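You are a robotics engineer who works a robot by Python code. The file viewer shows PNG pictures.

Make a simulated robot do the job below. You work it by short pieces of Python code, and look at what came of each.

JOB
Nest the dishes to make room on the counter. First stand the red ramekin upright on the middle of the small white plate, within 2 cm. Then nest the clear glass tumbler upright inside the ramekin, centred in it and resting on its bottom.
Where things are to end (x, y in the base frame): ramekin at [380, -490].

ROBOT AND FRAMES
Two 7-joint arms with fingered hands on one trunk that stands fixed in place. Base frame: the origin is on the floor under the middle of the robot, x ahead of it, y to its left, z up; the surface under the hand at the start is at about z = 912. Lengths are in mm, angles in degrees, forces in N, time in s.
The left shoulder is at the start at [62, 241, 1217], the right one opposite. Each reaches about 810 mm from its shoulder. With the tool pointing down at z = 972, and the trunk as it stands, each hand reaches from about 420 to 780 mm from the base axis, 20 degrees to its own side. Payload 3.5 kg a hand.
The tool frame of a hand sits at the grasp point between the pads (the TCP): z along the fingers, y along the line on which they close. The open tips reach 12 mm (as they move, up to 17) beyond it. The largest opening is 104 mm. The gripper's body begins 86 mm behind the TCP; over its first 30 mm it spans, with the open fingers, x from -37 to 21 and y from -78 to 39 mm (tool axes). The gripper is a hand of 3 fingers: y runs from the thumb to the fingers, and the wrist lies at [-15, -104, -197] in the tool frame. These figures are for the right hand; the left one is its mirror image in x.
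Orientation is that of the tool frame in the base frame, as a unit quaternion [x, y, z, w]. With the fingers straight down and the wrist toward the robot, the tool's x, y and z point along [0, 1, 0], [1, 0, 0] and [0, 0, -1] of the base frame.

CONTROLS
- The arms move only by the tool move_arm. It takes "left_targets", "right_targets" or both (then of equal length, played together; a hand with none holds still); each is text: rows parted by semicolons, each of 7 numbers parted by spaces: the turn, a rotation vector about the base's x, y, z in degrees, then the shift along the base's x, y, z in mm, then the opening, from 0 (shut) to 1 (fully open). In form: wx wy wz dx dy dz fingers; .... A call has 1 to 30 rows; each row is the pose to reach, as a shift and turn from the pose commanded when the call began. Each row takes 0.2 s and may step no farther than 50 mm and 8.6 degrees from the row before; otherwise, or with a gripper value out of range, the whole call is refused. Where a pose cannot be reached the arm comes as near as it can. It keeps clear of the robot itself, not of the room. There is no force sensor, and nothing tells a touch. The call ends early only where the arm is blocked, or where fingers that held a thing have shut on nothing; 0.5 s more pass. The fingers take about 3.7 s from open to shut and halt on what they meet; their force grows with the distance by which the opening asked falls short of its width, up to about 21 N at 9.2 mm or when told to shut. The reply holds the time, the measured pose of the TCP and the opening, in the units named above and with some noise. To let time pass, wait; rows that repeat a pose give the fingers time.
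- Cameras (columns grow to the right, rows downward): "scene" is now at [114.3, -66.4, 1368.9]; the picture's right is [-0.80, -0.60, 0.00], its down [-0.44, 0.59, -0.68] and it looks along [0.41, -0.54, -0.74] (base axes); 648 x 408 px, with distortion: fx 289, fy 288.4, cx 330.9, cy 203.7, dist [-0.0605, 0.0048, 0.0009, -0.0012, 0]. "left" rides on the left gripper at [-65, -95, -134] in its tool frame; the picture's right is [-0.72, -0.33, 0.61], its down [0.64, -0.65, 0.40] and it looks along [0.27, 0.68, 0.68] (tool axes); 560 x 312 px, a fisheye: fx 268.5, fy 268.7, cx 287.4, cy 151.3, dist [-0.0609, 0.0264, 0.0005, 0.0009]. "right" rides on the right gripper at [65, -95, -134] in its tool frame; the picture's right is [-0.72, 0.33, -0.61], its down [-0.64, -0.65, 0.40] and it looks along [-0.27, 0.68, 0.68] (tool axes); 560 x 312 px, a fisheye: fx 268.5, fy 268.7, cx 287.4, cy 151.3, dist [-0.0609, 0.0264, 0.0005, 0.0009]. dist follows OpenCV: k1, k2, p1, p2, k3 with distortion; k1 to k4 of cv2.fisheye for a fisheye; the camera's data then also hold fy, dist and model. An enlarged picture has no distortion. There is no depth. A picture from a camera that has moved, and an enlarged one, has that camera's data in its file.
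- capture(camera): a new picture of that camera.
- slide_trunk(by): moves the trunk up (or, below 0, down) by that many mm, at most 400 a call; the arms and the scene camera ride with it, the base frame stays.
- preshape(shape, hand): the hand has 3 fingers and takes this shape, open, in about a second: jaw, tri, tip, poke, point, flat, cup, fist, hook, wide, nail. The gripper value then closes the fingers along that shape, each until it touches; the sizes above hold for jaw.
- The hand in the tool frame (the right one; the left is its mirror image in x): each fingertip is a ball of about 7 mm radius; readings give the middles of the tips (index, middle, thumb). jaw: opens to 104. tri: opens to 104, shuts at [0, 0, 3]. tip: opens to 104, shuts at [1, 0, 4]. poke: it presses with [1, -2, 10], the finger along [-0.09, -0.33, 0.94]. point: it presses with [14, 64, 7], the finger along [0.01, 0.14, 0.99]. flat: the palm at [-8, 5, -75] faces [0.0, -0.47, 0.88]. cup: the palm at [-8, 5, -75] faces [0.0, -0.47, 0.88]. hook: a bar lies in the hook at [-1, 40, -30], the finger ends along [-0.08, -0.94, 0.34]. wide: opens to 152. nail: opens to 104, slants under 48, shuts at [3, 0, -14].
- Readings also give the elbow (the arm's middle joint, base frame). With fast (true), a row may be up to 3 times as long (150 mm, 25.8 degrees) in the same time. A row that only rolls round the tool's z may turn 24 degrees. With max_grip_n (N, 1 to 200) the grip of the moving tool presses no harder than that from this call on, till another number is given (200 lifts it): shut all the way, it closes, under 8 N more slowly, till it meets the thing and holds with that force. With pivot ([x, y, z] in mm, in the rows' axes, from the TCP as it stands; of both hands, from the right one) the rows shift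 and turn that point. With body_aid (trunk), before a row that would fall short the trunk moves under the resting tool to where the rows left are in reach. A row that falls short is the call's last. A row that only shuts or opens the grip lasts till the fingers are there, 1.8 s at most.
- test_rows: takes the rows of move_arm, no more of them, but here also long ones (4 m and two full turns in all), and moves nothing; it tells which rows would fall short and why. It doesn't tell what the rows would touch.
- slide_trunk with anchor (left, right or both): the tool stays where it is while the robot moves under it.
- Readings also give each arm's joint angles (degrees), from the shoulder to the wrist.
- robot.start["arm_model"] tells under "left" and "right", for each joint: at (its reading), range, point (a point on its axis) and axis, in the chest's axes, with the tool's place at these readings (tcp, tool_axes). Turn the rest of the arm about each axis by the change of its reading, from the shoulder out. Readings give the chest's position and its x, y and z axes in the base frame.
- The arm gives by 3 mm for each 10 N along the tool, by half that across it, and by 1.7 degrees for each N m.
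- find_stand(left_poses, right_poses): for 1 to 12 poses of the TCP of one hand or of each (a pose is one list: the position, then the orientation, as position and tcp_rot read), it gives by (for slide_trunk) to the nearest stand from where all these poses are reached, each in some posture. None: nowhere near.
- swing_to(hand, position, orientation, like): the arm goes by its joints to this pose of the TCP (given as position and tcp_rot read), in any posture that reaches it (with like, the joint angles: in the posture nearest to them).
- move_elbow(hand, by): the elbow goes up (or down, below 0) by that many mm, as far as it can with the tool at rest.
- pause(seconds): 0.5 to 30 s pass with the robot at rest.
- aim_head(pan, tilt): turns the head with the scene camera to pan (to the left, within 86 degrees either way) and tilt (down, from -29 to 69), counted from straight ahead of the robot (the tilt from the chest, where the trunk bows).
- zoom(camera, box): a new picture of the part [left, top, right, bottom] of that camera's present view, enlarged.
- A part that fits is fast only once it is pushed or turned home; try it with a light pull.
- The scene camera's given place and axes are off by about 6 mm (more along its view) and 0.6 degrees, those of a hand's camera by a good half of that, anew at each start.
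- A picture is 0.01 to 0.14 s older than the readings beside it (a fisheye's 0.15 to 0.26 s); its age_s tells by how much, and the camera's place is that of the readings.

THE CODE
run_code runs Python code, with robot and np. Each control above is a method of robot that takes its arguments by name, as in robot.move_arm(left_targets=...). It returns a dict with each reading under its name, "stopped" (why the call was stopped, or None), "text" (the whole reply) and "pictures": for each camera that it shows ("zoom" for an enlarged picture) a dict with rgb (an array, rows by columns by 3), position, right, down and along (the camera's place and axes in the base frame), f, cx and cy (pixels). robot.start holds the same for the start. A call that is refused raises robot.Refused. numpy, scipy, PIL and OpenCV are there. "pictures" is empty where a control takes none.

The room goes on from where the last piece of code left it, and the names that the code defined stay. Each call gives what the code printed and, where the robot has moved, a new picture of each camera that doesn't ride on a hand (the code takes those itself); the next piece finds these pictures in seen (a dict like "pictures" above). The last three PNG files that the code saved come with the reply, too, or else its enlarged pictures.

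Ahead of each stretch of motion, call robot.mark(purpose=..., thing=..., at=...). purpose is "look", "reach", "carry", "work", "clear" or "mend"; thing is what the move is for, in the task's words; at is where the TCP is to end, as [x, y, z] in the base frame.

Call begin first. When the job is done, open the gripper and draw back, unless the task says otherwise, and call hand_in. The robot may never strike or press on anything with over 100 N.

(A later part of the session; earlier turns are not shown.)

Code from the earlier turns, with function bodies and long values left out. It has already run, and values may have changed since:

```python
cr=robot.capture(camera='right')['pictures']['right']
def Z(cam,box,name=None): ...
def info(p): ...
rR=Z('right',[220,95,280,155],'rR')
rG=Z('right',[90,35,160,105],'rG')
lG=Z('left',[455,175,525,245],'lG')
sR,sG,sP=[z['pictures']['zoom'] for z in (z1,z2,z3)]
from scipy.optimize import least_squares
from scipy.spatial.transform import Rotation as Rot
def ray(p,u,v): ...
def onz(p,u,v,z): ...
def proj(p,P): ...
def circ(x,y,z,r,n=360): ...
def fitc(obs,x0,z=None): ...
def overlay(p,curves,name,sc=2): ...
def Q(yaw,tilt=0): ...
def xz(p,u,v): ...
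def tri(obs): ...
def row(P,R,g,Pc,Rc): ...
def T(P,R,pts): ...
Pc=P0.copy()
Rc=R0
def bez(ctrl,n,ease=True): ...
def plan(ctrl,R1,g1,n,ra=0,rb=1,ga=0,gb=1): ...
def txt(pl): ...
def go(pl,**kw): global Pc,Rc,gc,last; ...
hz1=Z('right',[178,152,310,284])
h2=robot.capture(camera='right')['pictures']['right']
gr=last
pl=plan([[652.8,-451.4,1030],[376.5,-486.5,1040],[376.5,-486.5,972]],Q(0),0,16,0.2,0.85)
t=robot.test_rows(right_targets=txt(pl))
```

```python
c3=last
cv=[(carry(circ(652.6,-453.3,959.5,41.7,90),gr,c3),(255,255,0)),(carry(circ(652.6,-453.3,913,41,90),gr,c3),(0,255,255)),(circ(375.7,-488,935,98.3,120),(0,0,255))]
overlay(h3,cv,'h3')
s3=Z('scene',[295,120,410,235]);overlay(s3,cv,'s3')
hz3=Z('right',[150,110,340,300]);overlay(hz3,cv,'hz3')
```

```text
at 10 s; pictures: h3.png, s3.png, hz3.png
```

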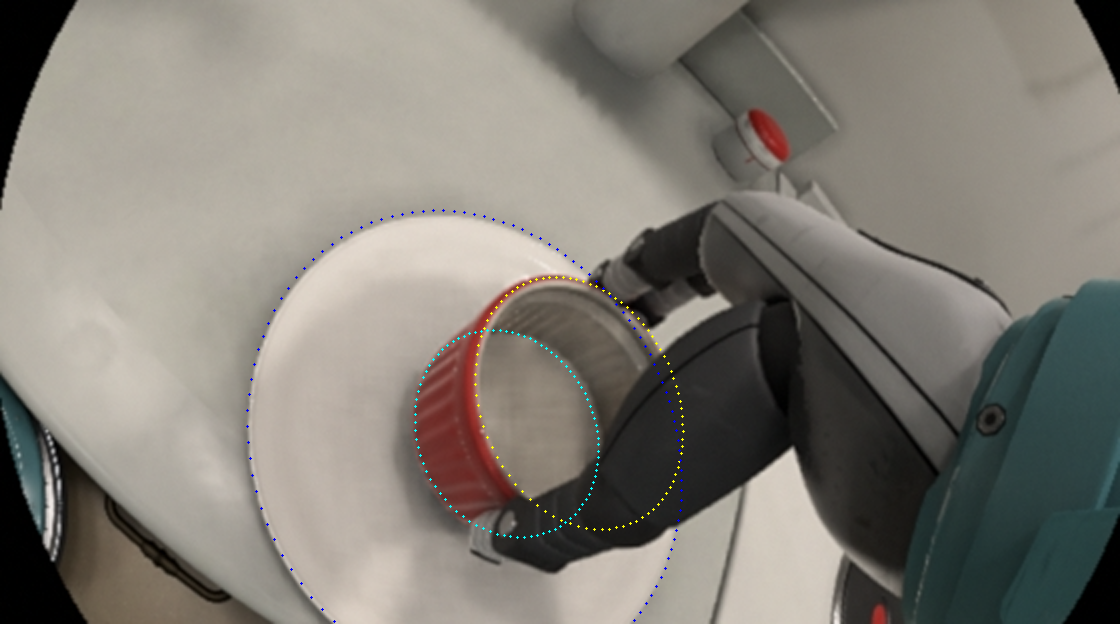

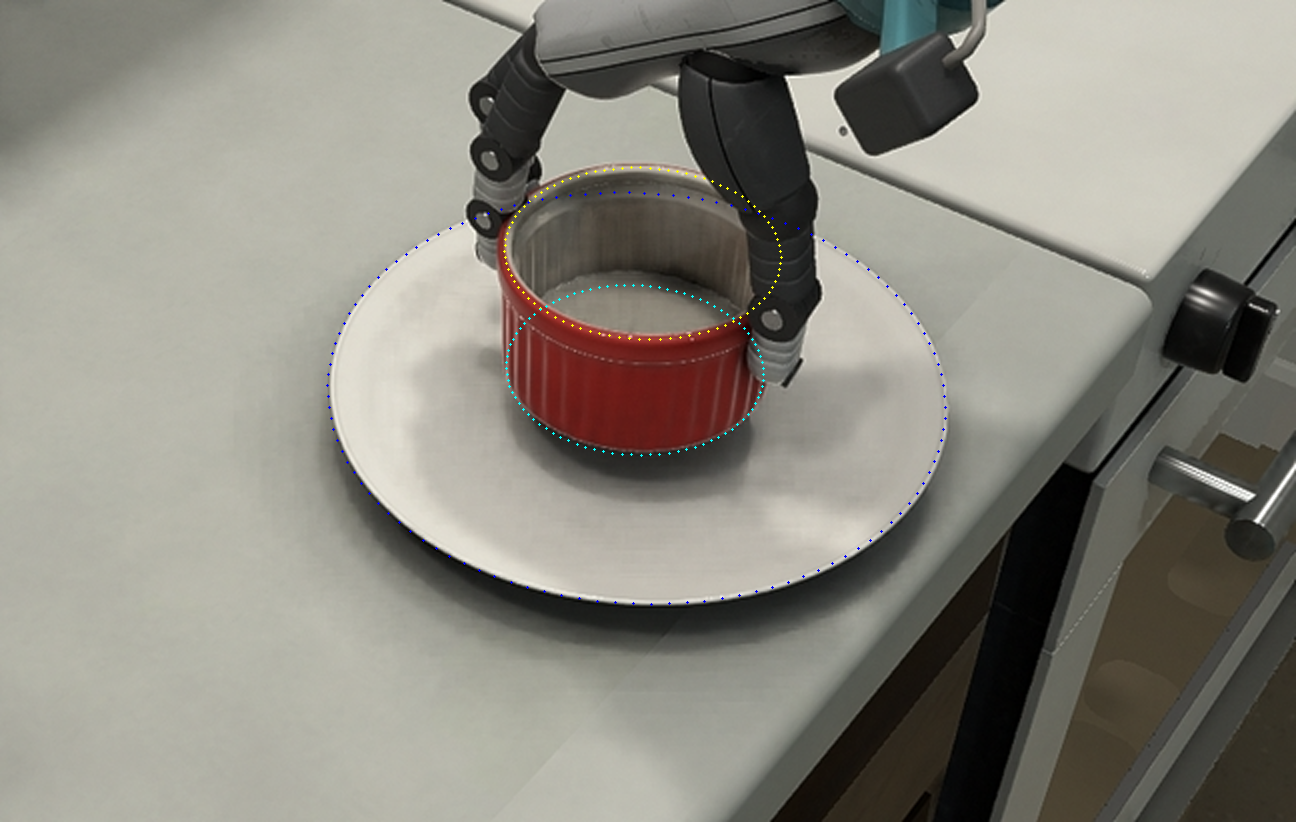

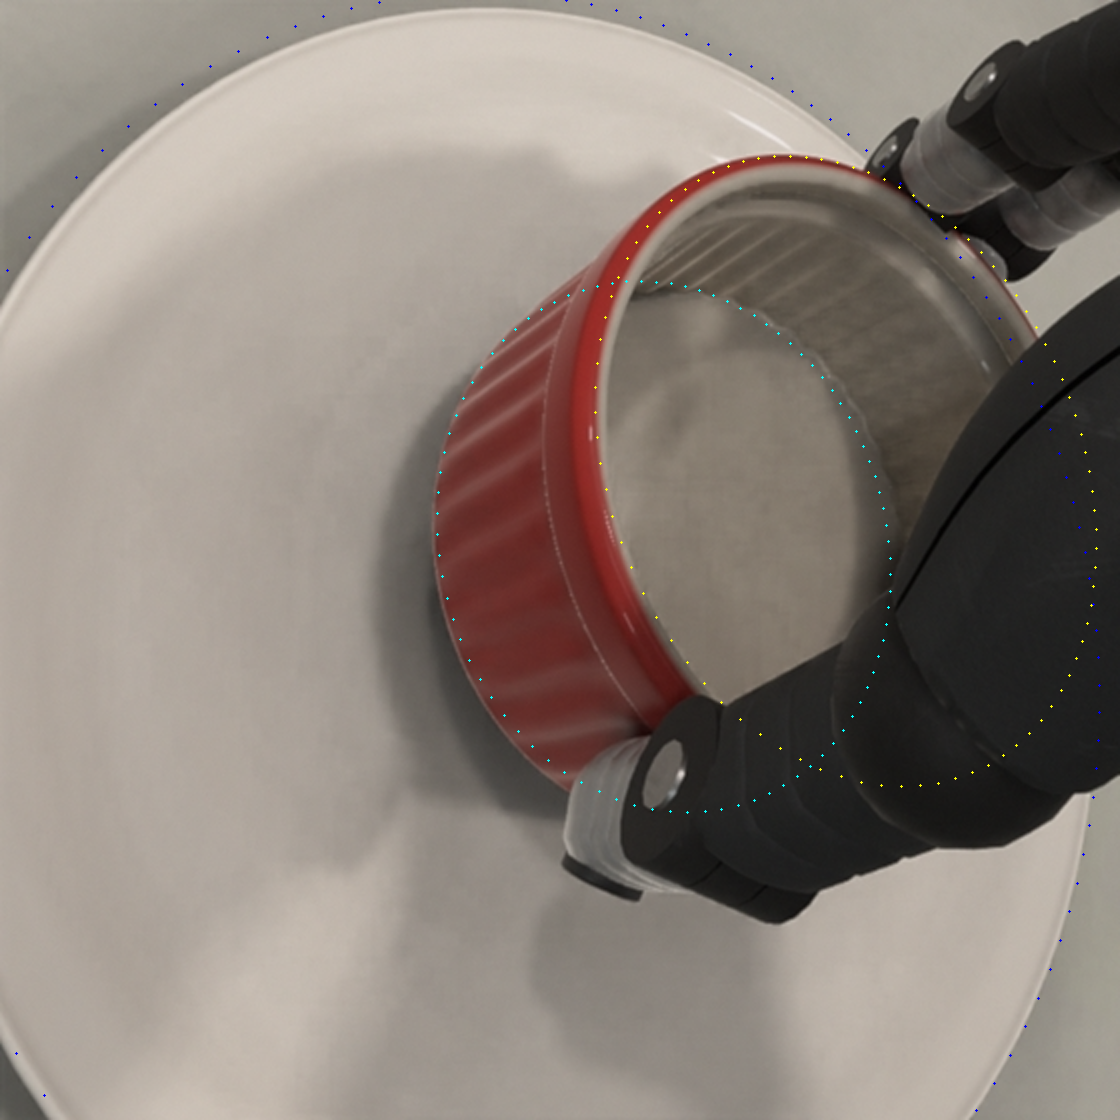

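```python
go(plan([[376.8,-486.5,951.5]],Q(0),0,5))
c4=last
cv=[(carry(circ(652.6,-453.3,959.5,41.7,90),gr,c4),(255,255,0)),(carry(circ(652.6,-453.3,913,41,90),gr,c4),(0,255,255)),(circ(375.7,-488,935,98.3,120),(0,0,255))]
s4=Z('scene',[295,120,410,235]);overlay(s4,cv,'s4')
hz4=Z('right',[150,110,340,300]);overlay(hz4,cv,'hz4')
```

```text
stopped None cmd [ 376.8 -486.5  951.5]
  clock 11.1
  right_position [376.1, -487.2, 950.4]
  right_tcp_rot [0.707, 0.708, 0.0, -0.001]
  right_opening 82.7
  right_shape jaw
  right_fingertips [[5.5, 49.5, 5.0], [-12.0, 49.3, 4.4], [0.2, -49.0, 3.0]]
  right_joint angles [23.7, 113.2, -50.4, 119.2, 70.0, -17.9, 36.2]
  right_elbow [52.5, -526.7, 1314.4]
  chest position [42.5, 0.5, 1219.4]
at 11 s; pictures: scene, s4.png, hz4.png
```

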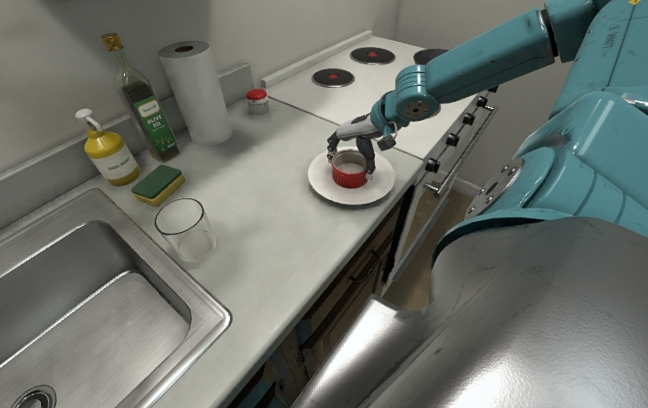

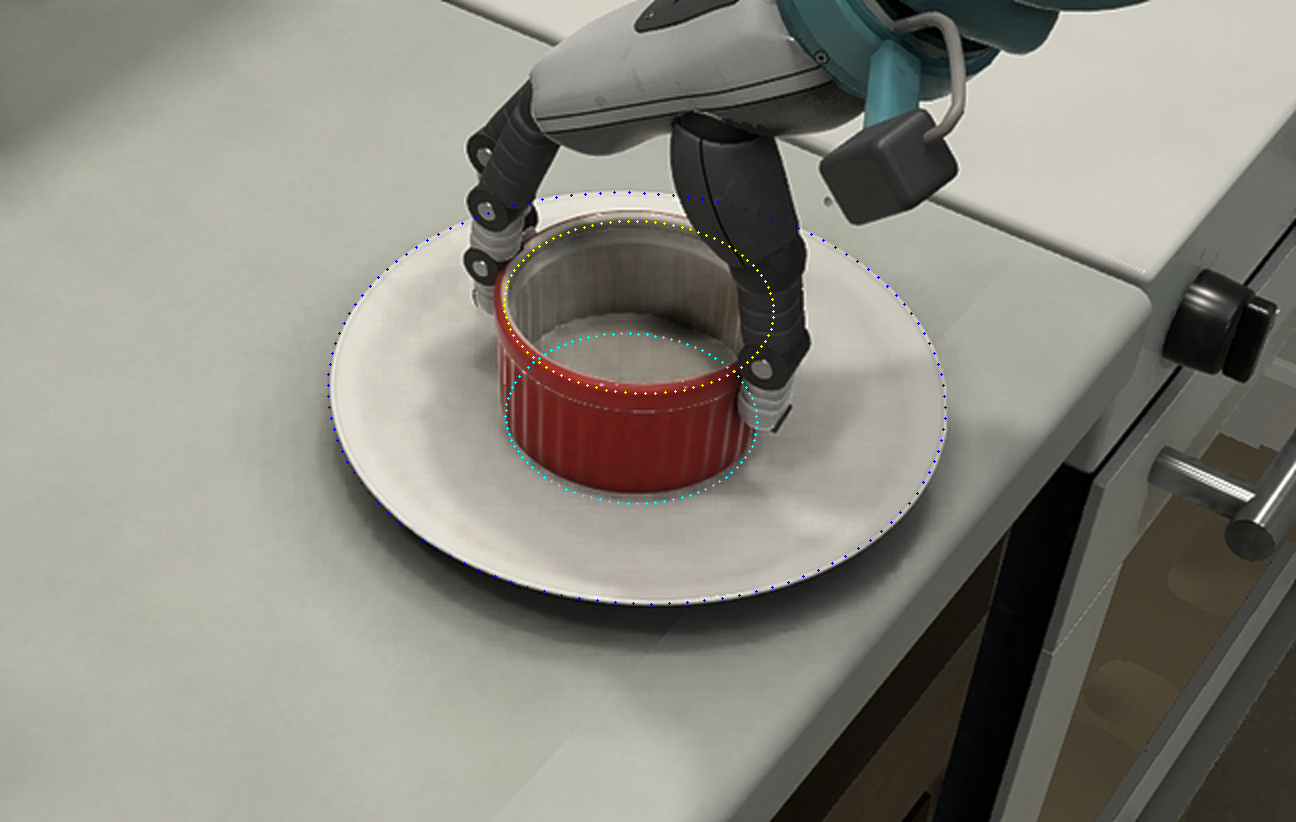

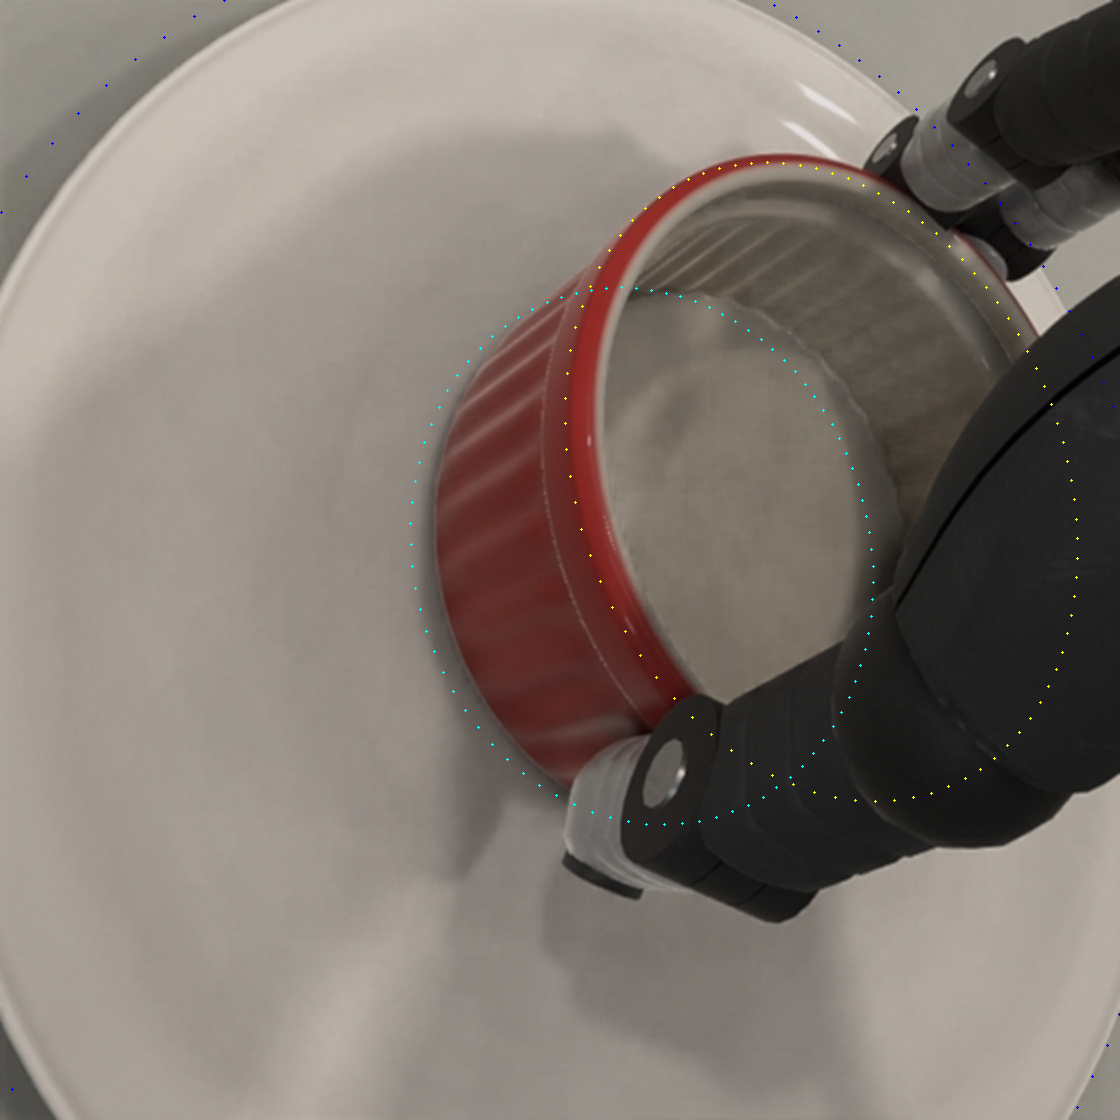

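```python
def campose(p):
    M=np.stack([p['right'],p['down'],p['along']],1);return p['position'],Rot.from_matrix(M)
for n,p,r in(('start',cr,robot.start),('h2',h2,gr),('h3',h3,c3),('hz3',hz3,c3),('hz4',hz4,c4)):
    P,R=pose(r);Cp,CR=campose(p)
    print(n,Cp,R.inv().apply(Cp-P).round(1),(R.inv()*CR).as_rotvec(degrees=True).round(2))
c=robot.capture(camera='right');print(c['text']);info(c['pictures']['right'])
print(c4['text'])
```

```text
start [ 204.9 -384.9 1400.9] [  65.4  -93.5 -134.6] [-38.8   47.83 134.33]
h2 [ 604.1 -347.6 1079.8] [  66.3  -94.6 -134.2] [-38.95  48.04 134.36]
h3 [ 280.6 -421.5 1106.2] [  66.2  -95.6 -134.9] [-38.86  47.84 134.3 ]
hz3 [ 280.6 -421.5 1106.2] [  66.2  -95.6 -134.9] [-38.86  47.84 134.3 ]
hz4 [ 283.4 -423.2 1086.7] [  64.3  -92.8 -136.1] [-38.89  47.85 134.36]
taken
(312, 560, 3) {'position': array([ 283.4, -423.2, 1086.7]), 'right': array([ 0.3286, -0.7191,  0.6123]), 'down': array([-0.6528, -0.6414, -0.4031]), 'along': array([ 0.6826, -0.2672, -0.6801]), 'f': 268.5, 'cx': 287.4, 'cy': 151.3, 'fy': 268.7, 'dist': array([-0.0609,  0.0264,  0.0005,  0.0009]), 'model': 'fisheye', 'age_s': 0.18}
clock: 11.1
left_position: [550.4, -13.7, 1271.0]
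left_tcp_rot: [0.707, 0.707, 0.0, 0.0]
left_opening: 103.7
left_shape: jaw
left_fingertips: [[-6.0, 58.0, 3.7], [11.0, 59.4, 4.1], [-0.4, -59.2, 0.8]]
left_joint angles: [104.0, -7.6, -42.4, 65.9, 36.4, -115.2, 47.2]
left_elbow: [352.4, 179.4, 1275.5]
right_position: [376.1, -487.2, 950.4]
right_tcp_rot: [0.707, 0.708, 0.0, -0.001]
right_opening: 82.7
right_shape: jaw
right_fingertips: [[5.5, 49.5, 5.0], [-12.0, 49.3, 4.4], [0.2, -49.0, 3.0]]
right_joint angles: [23.7, 113.2, -50.4, 119.2, 70.0, -17.9, 36.2]
right_elbow: [52.5, -526.7, 1314.4]
right joints allow a turn about the tool's z of: [140.0, 0.0]
trunk travel left (down, up): [-314.0, 440.0]
chest position: [42.5, 0.5, 1219.4]
chest axes: [[0.9932, 0.0, -0.1167], [0.0, 1.0, -0.0001], [0.1167, 0.0001, 0.9932]]
head pan, tilt: [-53.0, 47.5]
at 11 s; pictures: none, as the robot has not moved
```

```python
a=Z('right',[195,200,255,265],'foot1')
b=Z('scene',[328,160,374,194],'foot2')
```

```text
at 11 s; pictures: foot1.png, foot2.png
```

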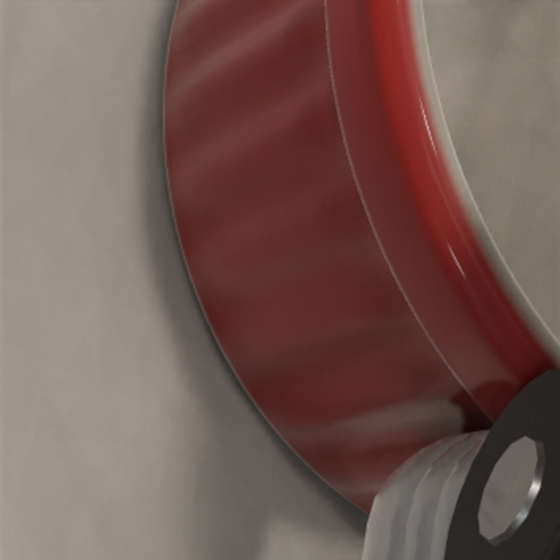

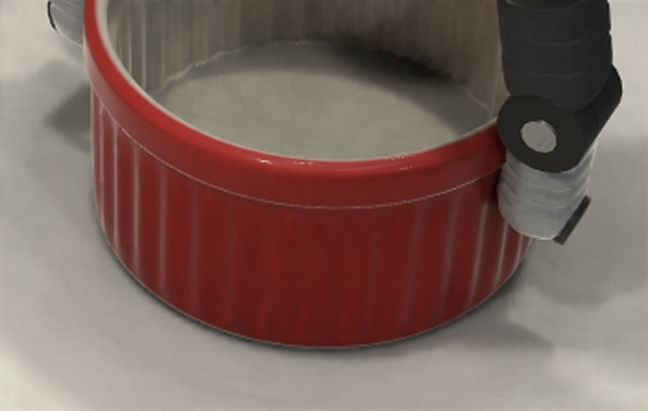

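```python
robot.mark(purpose='clear',thing='red ramekin',at=[376.8,-486.5,998])
pl=[(Pc.copy(),Rc,1.0)]+[(p,R,1.0) for p,R,g in plan([[376.8,-486.5,998]],Q(0),1,4)]
go(pl);c5=last
hz5=Z('right',[178,152,310,284]);info(hz5)
s5=Z('scene',[295,120,410,235])
pl=plan([[385,-460,1050],[501.5,-200,1075],[501.5,-154.5,1038]],Q(0),1,13)
t=robot.test_rows(right_targets=txt(pl+[(np.array([501.5,-154.5,990]),Q(0),1)]));print(t['text'])
if 'every row' in t['text'] and last['stopped'] is None:
    robot.mark(purpose='reach',thing='clear glass tumbler',at=[501.5,-155,991])
    go(pl);c6=last
    hz6=Z('right',[160,152,310,302]);info(hz6)
    overlay(hz6,[(circ(501.5,-156.5,1006,40,120),(0,255,0)),(circ(501.5,-156.5,913,34,120),(0,255,255))],'hz6')
overlay(hz5,[(circ(377.5,-490,966,41.7,120),(255,255,0))],'hz5')
```

```text
stopped None cmd [ 376.8 -486.5  998. ]
  clock 14.6
  right_position [377.5, -485.9, 995.1]
  right_tcp_rot [0.707, 0.708, 0.0, -0.001]
  right_opening 101.7
  right_shape jaw
  right_fingertips [[5.3, 59.4, 2.9], [-11.8, 59.5, 3.8], [-0.8, -60.1, 1.9]]
  right_joint angles [22.4, 120.9, -45.7, 120.8, 88.1, -17.4, 24.1]
  right_elbow [44.2, -510.3, 1356.7]
  chest position [42.7, 0.4, 1219.4]
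(560, 560, 3) {'position': array([ 283.7, -421.4, 1131.6]), 'right': array([ 0.3289, -0.7187,  0.6126]), 'down': array([-0.6529, -0.6418, -0.4023]), 'along': array([ 0.6824, -0.2677, -0.6803]), 'f': 951.2, 'cx': 467.4, 'cy': -2.5, 'age_s': 0.18}
every row is in reach
right fingertips at the last pose, as now bent (base frame): [[561.0, -149.0, 986.0], [561.0, -166.0, 985.0], [443.0, -155.0, 988.0]]
stopped None cmd [ 501.5 -154.5 1038. ]
  clock 17.6
  right_position [501.7, -155.6, 1038.1]
  right_tcp_rot [0.707, 0.708, -0.001, -0.001]
  right_opening 101.7
  right_shape jaw
  right_fingertips [[5.3, 59.4, 2.9], [-11.8, 59.5, 3.8], [-0.8, -60.1, 1.9]]
  right_joint angles [-49.1, 144.1, 52.2, 118.9, 66.3, -57.5, 90.6]
  right_elbow [285.8, -399.9, 1347.9]
  chest position [41.3, -0.6, 1220.2]
(560, 560, 3) {'position': array([ 408.8,  -89. , 1172.2]), 'right': array([ 0.3298, -0.719 ,  0.6117]), 'down': array([-0.6521, -0.6421, -0.4032]), 'along': array([ 0.6826, -0.266 , -0.6806]), 'f': 783.2, 'cx': 479.6, 'cy': -2.1, 'age_s': 0.199}
at 18 s; pictures: scene, hz6.png, hz5.png
```

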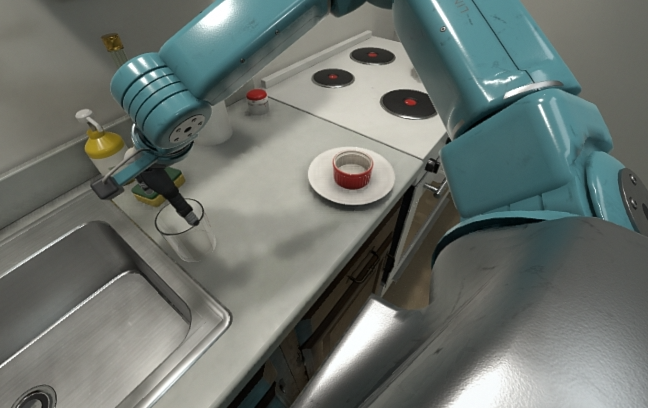

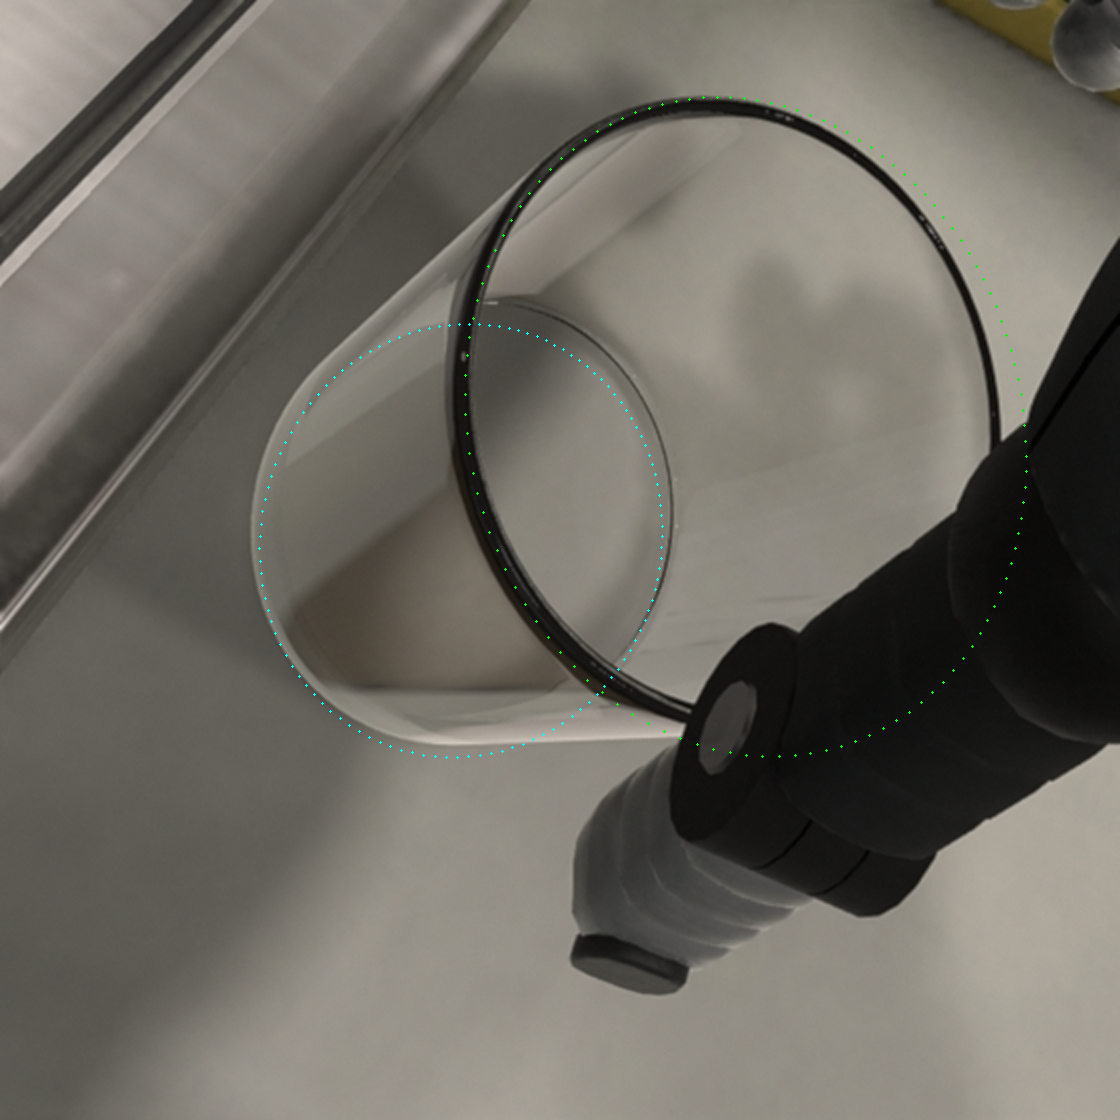

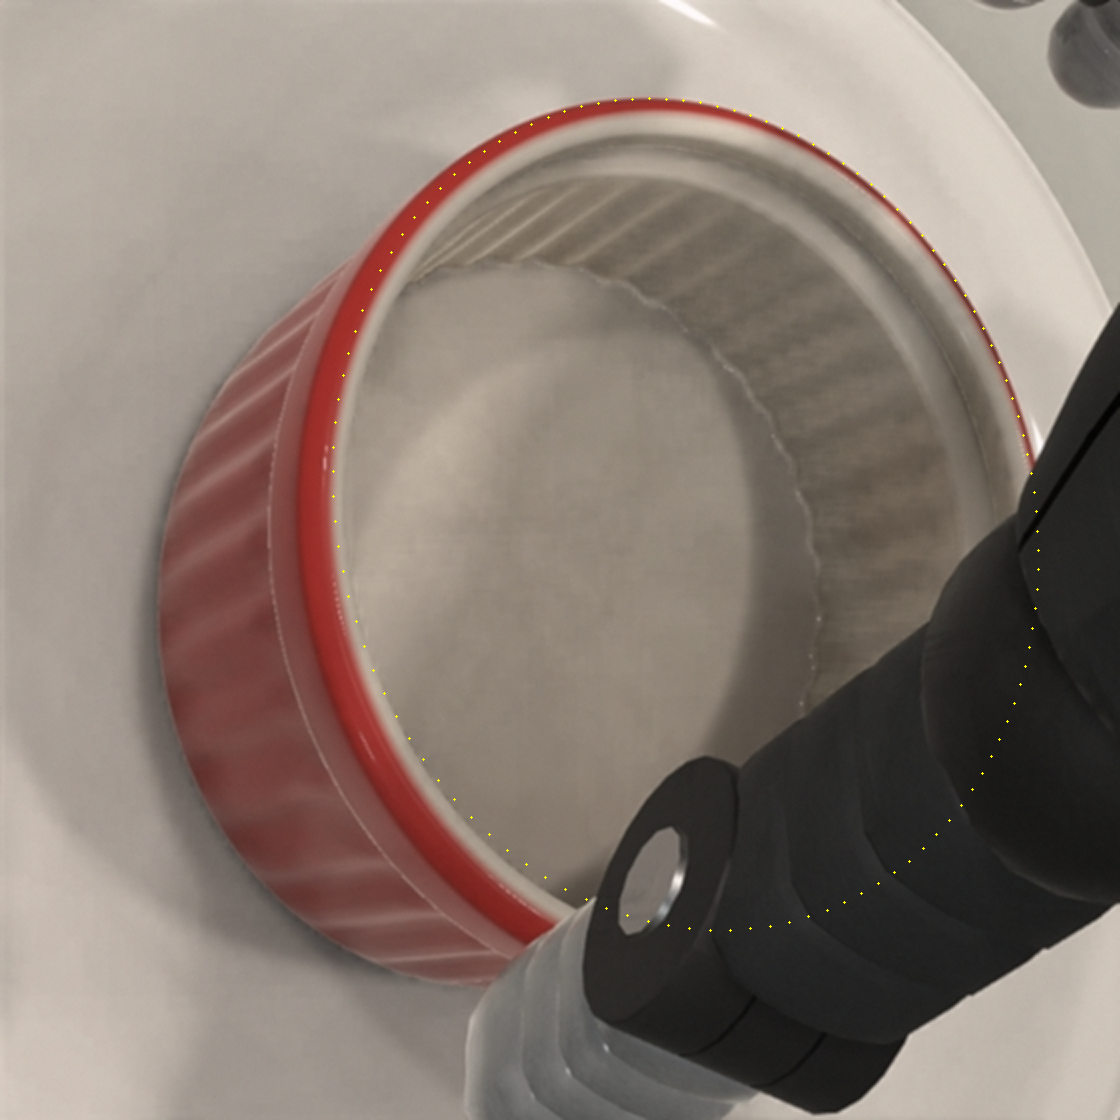

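```python
from scipy.ndimage import map_coordinates, gaussian_filter1d
def samp(img,uv): return map_coordinates(img,[uv[:,1],uv[:,0]],order=1,cval=np.nan)
def red_in(p,x,y,z,r=41.7,w=4):
    im=p['rgb'].astype(float);red=(im[...,0]-im[...,1])/(im[...,0]+im[...,1]+8);lum=im.mean(2)
    rr=np.linspace(r-w,r+w,161);out=[]
    for t in np.radians(np.arange(0,360,4)):
        uv=proj(p,np.stack([x+rr*np.cos(t),y+rr*np.sin(t),z+0*rr],1));v=samp(red,uv);L=samp(lum,uv)
        if np.isnan(v).any() or v[0]>0.15 or v.max()<0.33: continue
        i=np.argmax(v>0.24)
        if L[max(i-14,0)]<55: continue
        out.append(uv[i])
    return np.array(out)
def fit(obs,x0,fix={}):
    fr=[i for i in range(4) if i not in fix]
    def full(q):
        a=np.array(x0,float);a[fr]=q
        for k,v in fix.items(): a[k]=v
        return a
    D=[(p['position'],np.array([ray(p,u,v) for u,v in pts])) for p,pts in obs]
    def res(q):
        x,y,z,r=full(q)
        return np.concatenate([np.linalg.norm((o+d*((z-o[2])/d[:,2:]))[:,:2]-[x,y],axis=1)-r for o,d in D])
    s_=least_squares(res,np.array(x0,float)[fr],loss='soft_l1',f_scale=0.15)
    return full(s_.x).round(2),np.median(abs(s_.fun)).round(2),len(s_.fun)
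e1=red_in(hz1,652.6,-453.3,959.5);eR=red_in(rR,652.6,-453.3,959.5);eS=red_in(sR,651,-456,960)
print('before: hand x2',fit([(hz1,e1),(rR,eR)],[652,-453,959,41.7]),'hz1',fit([(hz1,e1)],[652,-453,959,41.7],{3:41.7}),'scene',fit([(sR,eS)],[652,-453,959,41.7],{2:959.5}))
s6=Z('scene',[322,140,382,195]);info(s6)
for n,p,z in(('hz3',hz3,985),('hz4',hz4,966),('hz5',hz5,966),('s3',s3,985),('s4',s4,966),('s5',s5,966),('s6',s6,966)):
    e=red_in(p,376,-490,z,w=5)
    print(n,fit([(p,e)],[376,-490,z,41.7],{3:41.7}),fit([(p,e)],[376,-490,z,41.7],{2:z}))
def dark(p,x,y,z,r=39,w=4):
    lum=p['rgb'].astype(float).mean(2);rr=np.linspace(r-w,r+w,161);out=[]
    for t in np.radians(np.arange(0,360,4)):
        uv=proj(p,np.stack([x+rr*np.cos(t),y+rr*np.sin(t),z+0*rr],1));L=samp(lum,uv)
        if np.isnan(L).any() or min(L[0],L[-1])<60 or L.min()>45: continue
        k=np.where(L<45)[0];out.append(uv[(k[0]+k[-1])//2])
    return np.array(out)
g6=dark(hz6,501,-155,1004);gR=dark(rG,502,-156.7,1006);gS=dark(sG,500.3,-158.5,1006);gL=dark(lG,501,-154,1006)
print('glass',fit([(hz6,g6),(rG,gR)],[501,-156,1004,39]),fit([(hz6,g6),(rG,gR),(sG,gS),(lG,gL)],[501,-156,1004,39]))
overlay(s6,[(circ(376,-490,966,41.7,90),(255,255,0))],'s6')
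```

```text
before: hand x2 (array([ 651.98, -453.65,  959.84,   42.17]), np.float64(0.15), 103) hz1 (array([ 651.83, -452.96,  961.14,   41.7 ]), np.float64(0.02), 42) scene (array([ 652.65, -456.1 ,  959.5 ,   42.65]), np.float64(0.11), 48)
(411, 648, 3) {'position': array([ 114.1,  -66.4, 1369.8]), 'right': array([-0.7981, -0.6025,  0.    ]), 'down': array([-0.4443,  0.5885, -0.6754]), 'along': array([ 0.4069, -0.5391, -0.7374]), 'f': 2134.6, 'cx': 167.0, 'cy': 474.6, 'age_s': 0.038}
hz3 (array([ 373.46, -489.  ,  987.72,   41.7 ]), np.float64(0.02), 36) (array([ 375.59, -490.55,  985.  ,   42.66]), np.float64(0.02), 36)
hz4 (array([ 376.43, -490.56,  967.93,   41.7 ]), np.float64(0.03), 38) (array([ 377.94, -491.65,  966.  ,   42.38]), np.float64(0.03), 38)
hz5 (array([ 373.68, -490.25,  969.96,   41.7 ]), np.float64(0.04), 46) (array([ 375.89, -491.94,  966.  ,   42.72]), np.float64(0.04), 46)
s3 (array([ 368.09, -477.04,  998.73,   41.7 ]), np.float64(0.05), 38) (array([ 377.5 , -492.27,  985.  ,   43.25]), np.float64(0.05), 38)
s4 (array([ 370.96, -479.13,  977.57,   41.7 ]), np.float64(0.06), 38) (array([ 378.55, -491.33,  966.  ,   42.93]), np.float64(0.06), 38)
s5 (array([ 367.38, -480.09,  977.25,   41.7 ]), np.float64(0.05), 47) (array([ 374.65, -491.98,  966.  ,   42.9 ]), np.float64(0.05), 47)
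s6 (array([ 368.2 , -481.43,  975.72,   41.7 ]), np.float64(0.06), 61) (array([ 374.46, -491.67,  966.  ,   42.73]), np.float64(0.06), 61)
glass (array([ 503.07, -155.13, 1003.67,   38.82]), np.float64(0.57), 153) (array([ 501.52, -155.62, 1005.25,   38.69]), np.float64(1.07), 330)
at 18 s; pictures: s6.png
```

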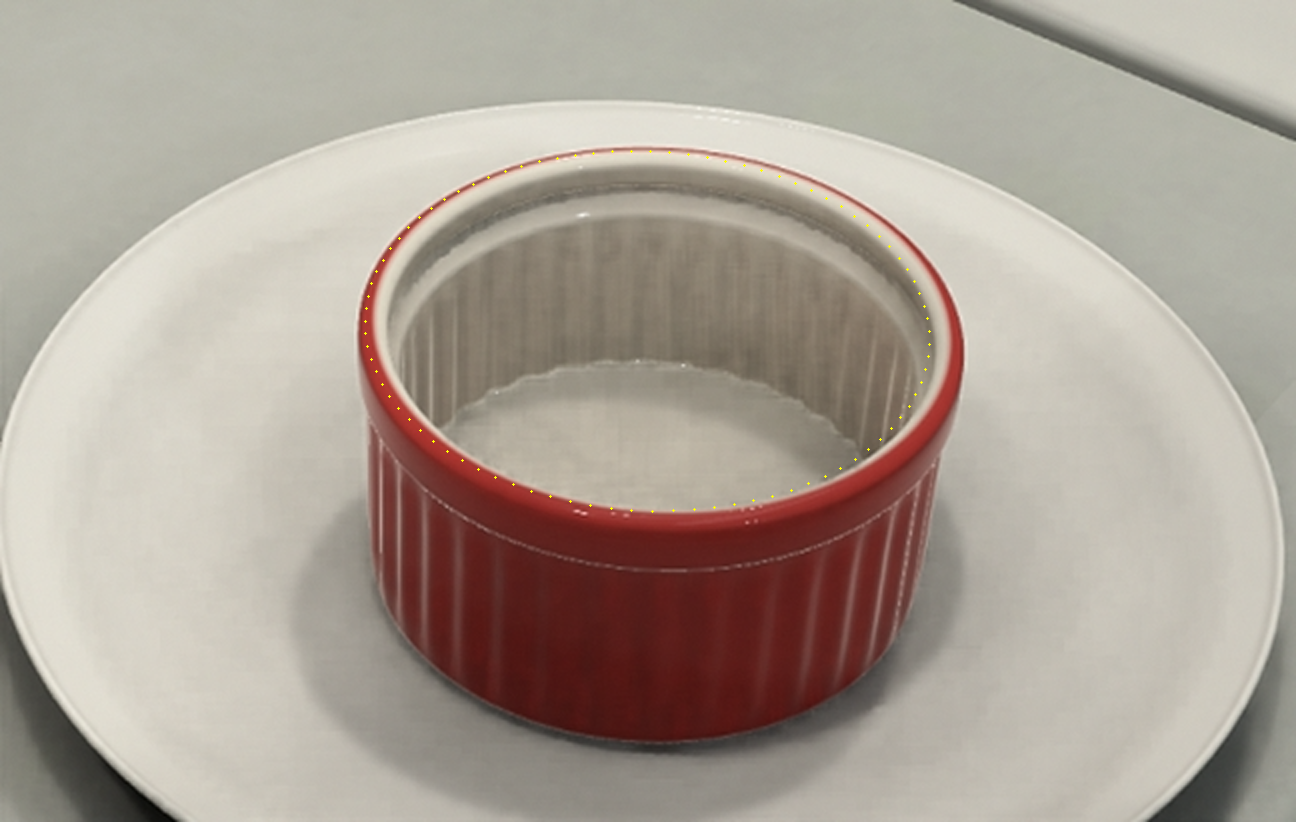

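```python
pl=plan([[501.5,-153.5,990]],Q(0),1,5)
pl.append((pl[-1][0],pl[-1][1],0.0))
go(pl,max_grip_n=10);gg=last
hz7=Z('right',[170,110,350,290]);info(hz7)
overlay(hz7,[(circ(502.5,-155.3,1004,38.8,120),(0,255,0)),(circ(502.5,-155.3,913,34,120),(0,255,255))],'hz7')
s7=Z('scene',[135,180,235,280],'s7')
```

```text
stopped None cmd [ 501.5 -153.5  990. ]
  clock 21.0
  right_position [502.9, -153.8, 989.4]
  right_tcp_rot [0.707, 0.708, 0.0, -0.001]
  right_opening 79.3
  right_shape jaw
  right_fingertips [[6.6, 40.8, 4.5], [-10.3, 41.1, 3.9], [0.0, -46.6, 4.5]]
  right_joint angles [-55.3, 145.5, 49.7, 118.8, 57.0, -56.0, 97.3]
  right_elbow [302.6, -393.5, 1321.8]
  chest position [41.2, -0.5, 1220.1]
(560, 560, 3) {'position': array([ 408.6,  -86.9, 1124. ]), 'right': array([ 0.3298, -0.7199,  0.6107]), 'down': array([-0.6521, -0.6415, -0.404 ]), 'along': array([ 0.6827, -0.265 , -0.681 ]), 'f': 696.8, 'cx': 373.4, 'cy': 118.0, 'age_s': 0.183}
at 21 s; pictures: scene, hz7.png, s7.png
```

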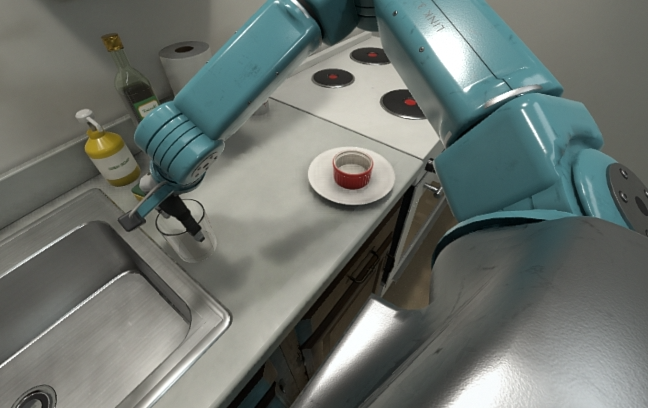

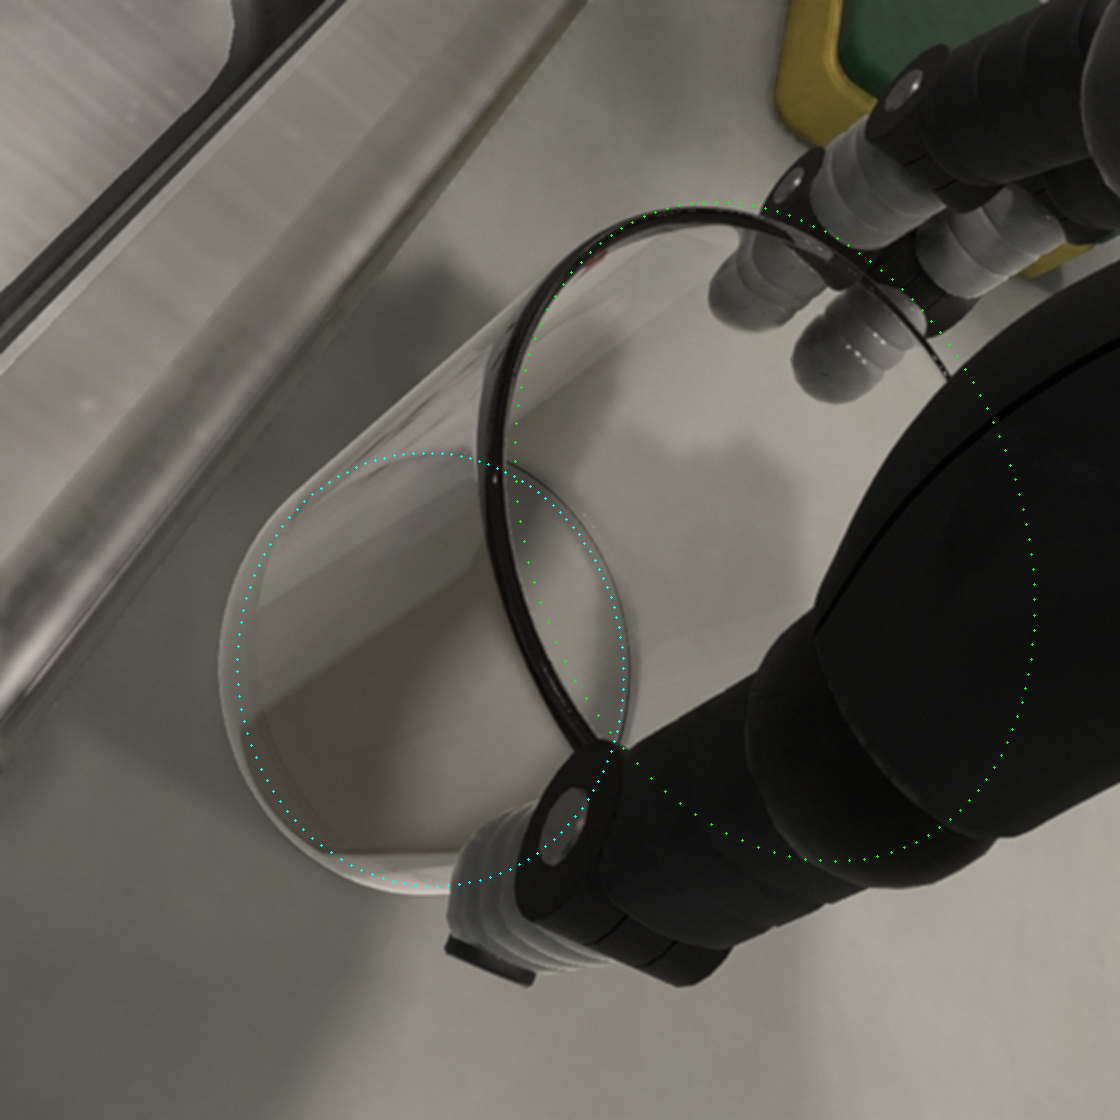

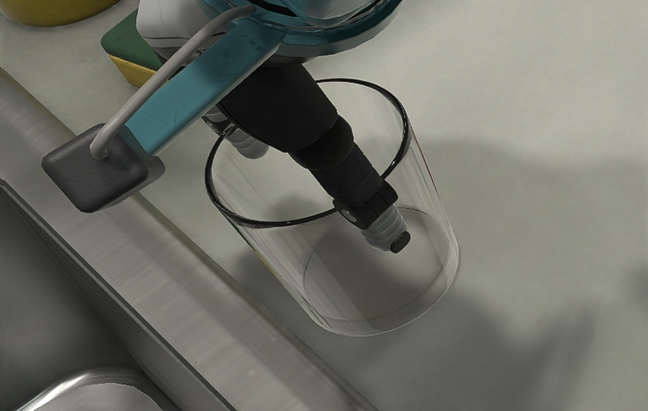

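```python
pl=plan([[501.5,-153.5,1085],[379,-486,1110],[377.7,-489.3,1054]],Q(0),0,17)
t=robot.test_rows(right_targets=txt(pl+[(np.array([377.7,-489.3,1000]),Q(0),0)]));print(t['text'])
if 'every row' in t['text']:
    robot.mark(purpose='carry',thing='clear glass tumbler',at=[377.7,-489.3,1003])
    go(pl);c8=last
    hz8=Z('right',[170,110,350,290]);info(hz8);overlay(hz8,[],'hz8')
    hz8b=Z('right',[160,170,270,280]);overlay(hz8b,[],'hz8b')
    s8=Z('scene',[310,110,394,195]);info(s8);overlay(s8,[],'s8')
```

```text
every row is in reach
right fingertips at the last pose, as now bent (base frame): [[419.0, -484.0, 995.0], [419.0, -501.0, 995.0], [331.0, -490.0, 996.0]]
stopped None cmd [ 377.7 -489.3 1054. ]
  clock 24.8
  right_position [377.7, -490.9, 1053.2]
  right_tcp_rot [0.707, 0.708, 0.0, -0.001]
  right_opening 79.2
  right_shape jaw
  right_fingertips [[6.6, 40.8, 4.5], [-10.3, 41.1, 3.9], [0.0, -46.6, 4.5]]
  right_joint angles [-20.1, 65.4, 52.4, 119.8, 74.2, -83.9, 9.5]
  right_elbow [28.0, -524.5, 1118.9]
  chest position [41.4, 0.4, 1218.2]
(560, 560, 3) {'position': array([ 282.8, -424.3, 1187.5]), 'right': array([ 0.3296, -0.7194,  0.6114]), 'down': array([-0.6515, -0.6419, -0.4042]), 'along': array([ 0.6833, -0.2652, -0.6802]), 'f': 696.8, 'cx': 373.4, 'cy': 118.0, 'age_s': 0.181}
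(411, 648, 3) {'position': array([ 114.7,  -66.6, 1368.1]), 'right': array([-0.7982, -0.6024,  0.    ]), 'down': array([-0.4443,  0.5886, -0.6754]), 'along': array([ 0.4069, -0.539 , -0.7375]), 'f': 1375.9, 'cx': 222.1, 'cy': 451.8, 'age_s': 0.053}
at 25 s; pictures: scene, hz8.png, hz8b.png, s8.png
```

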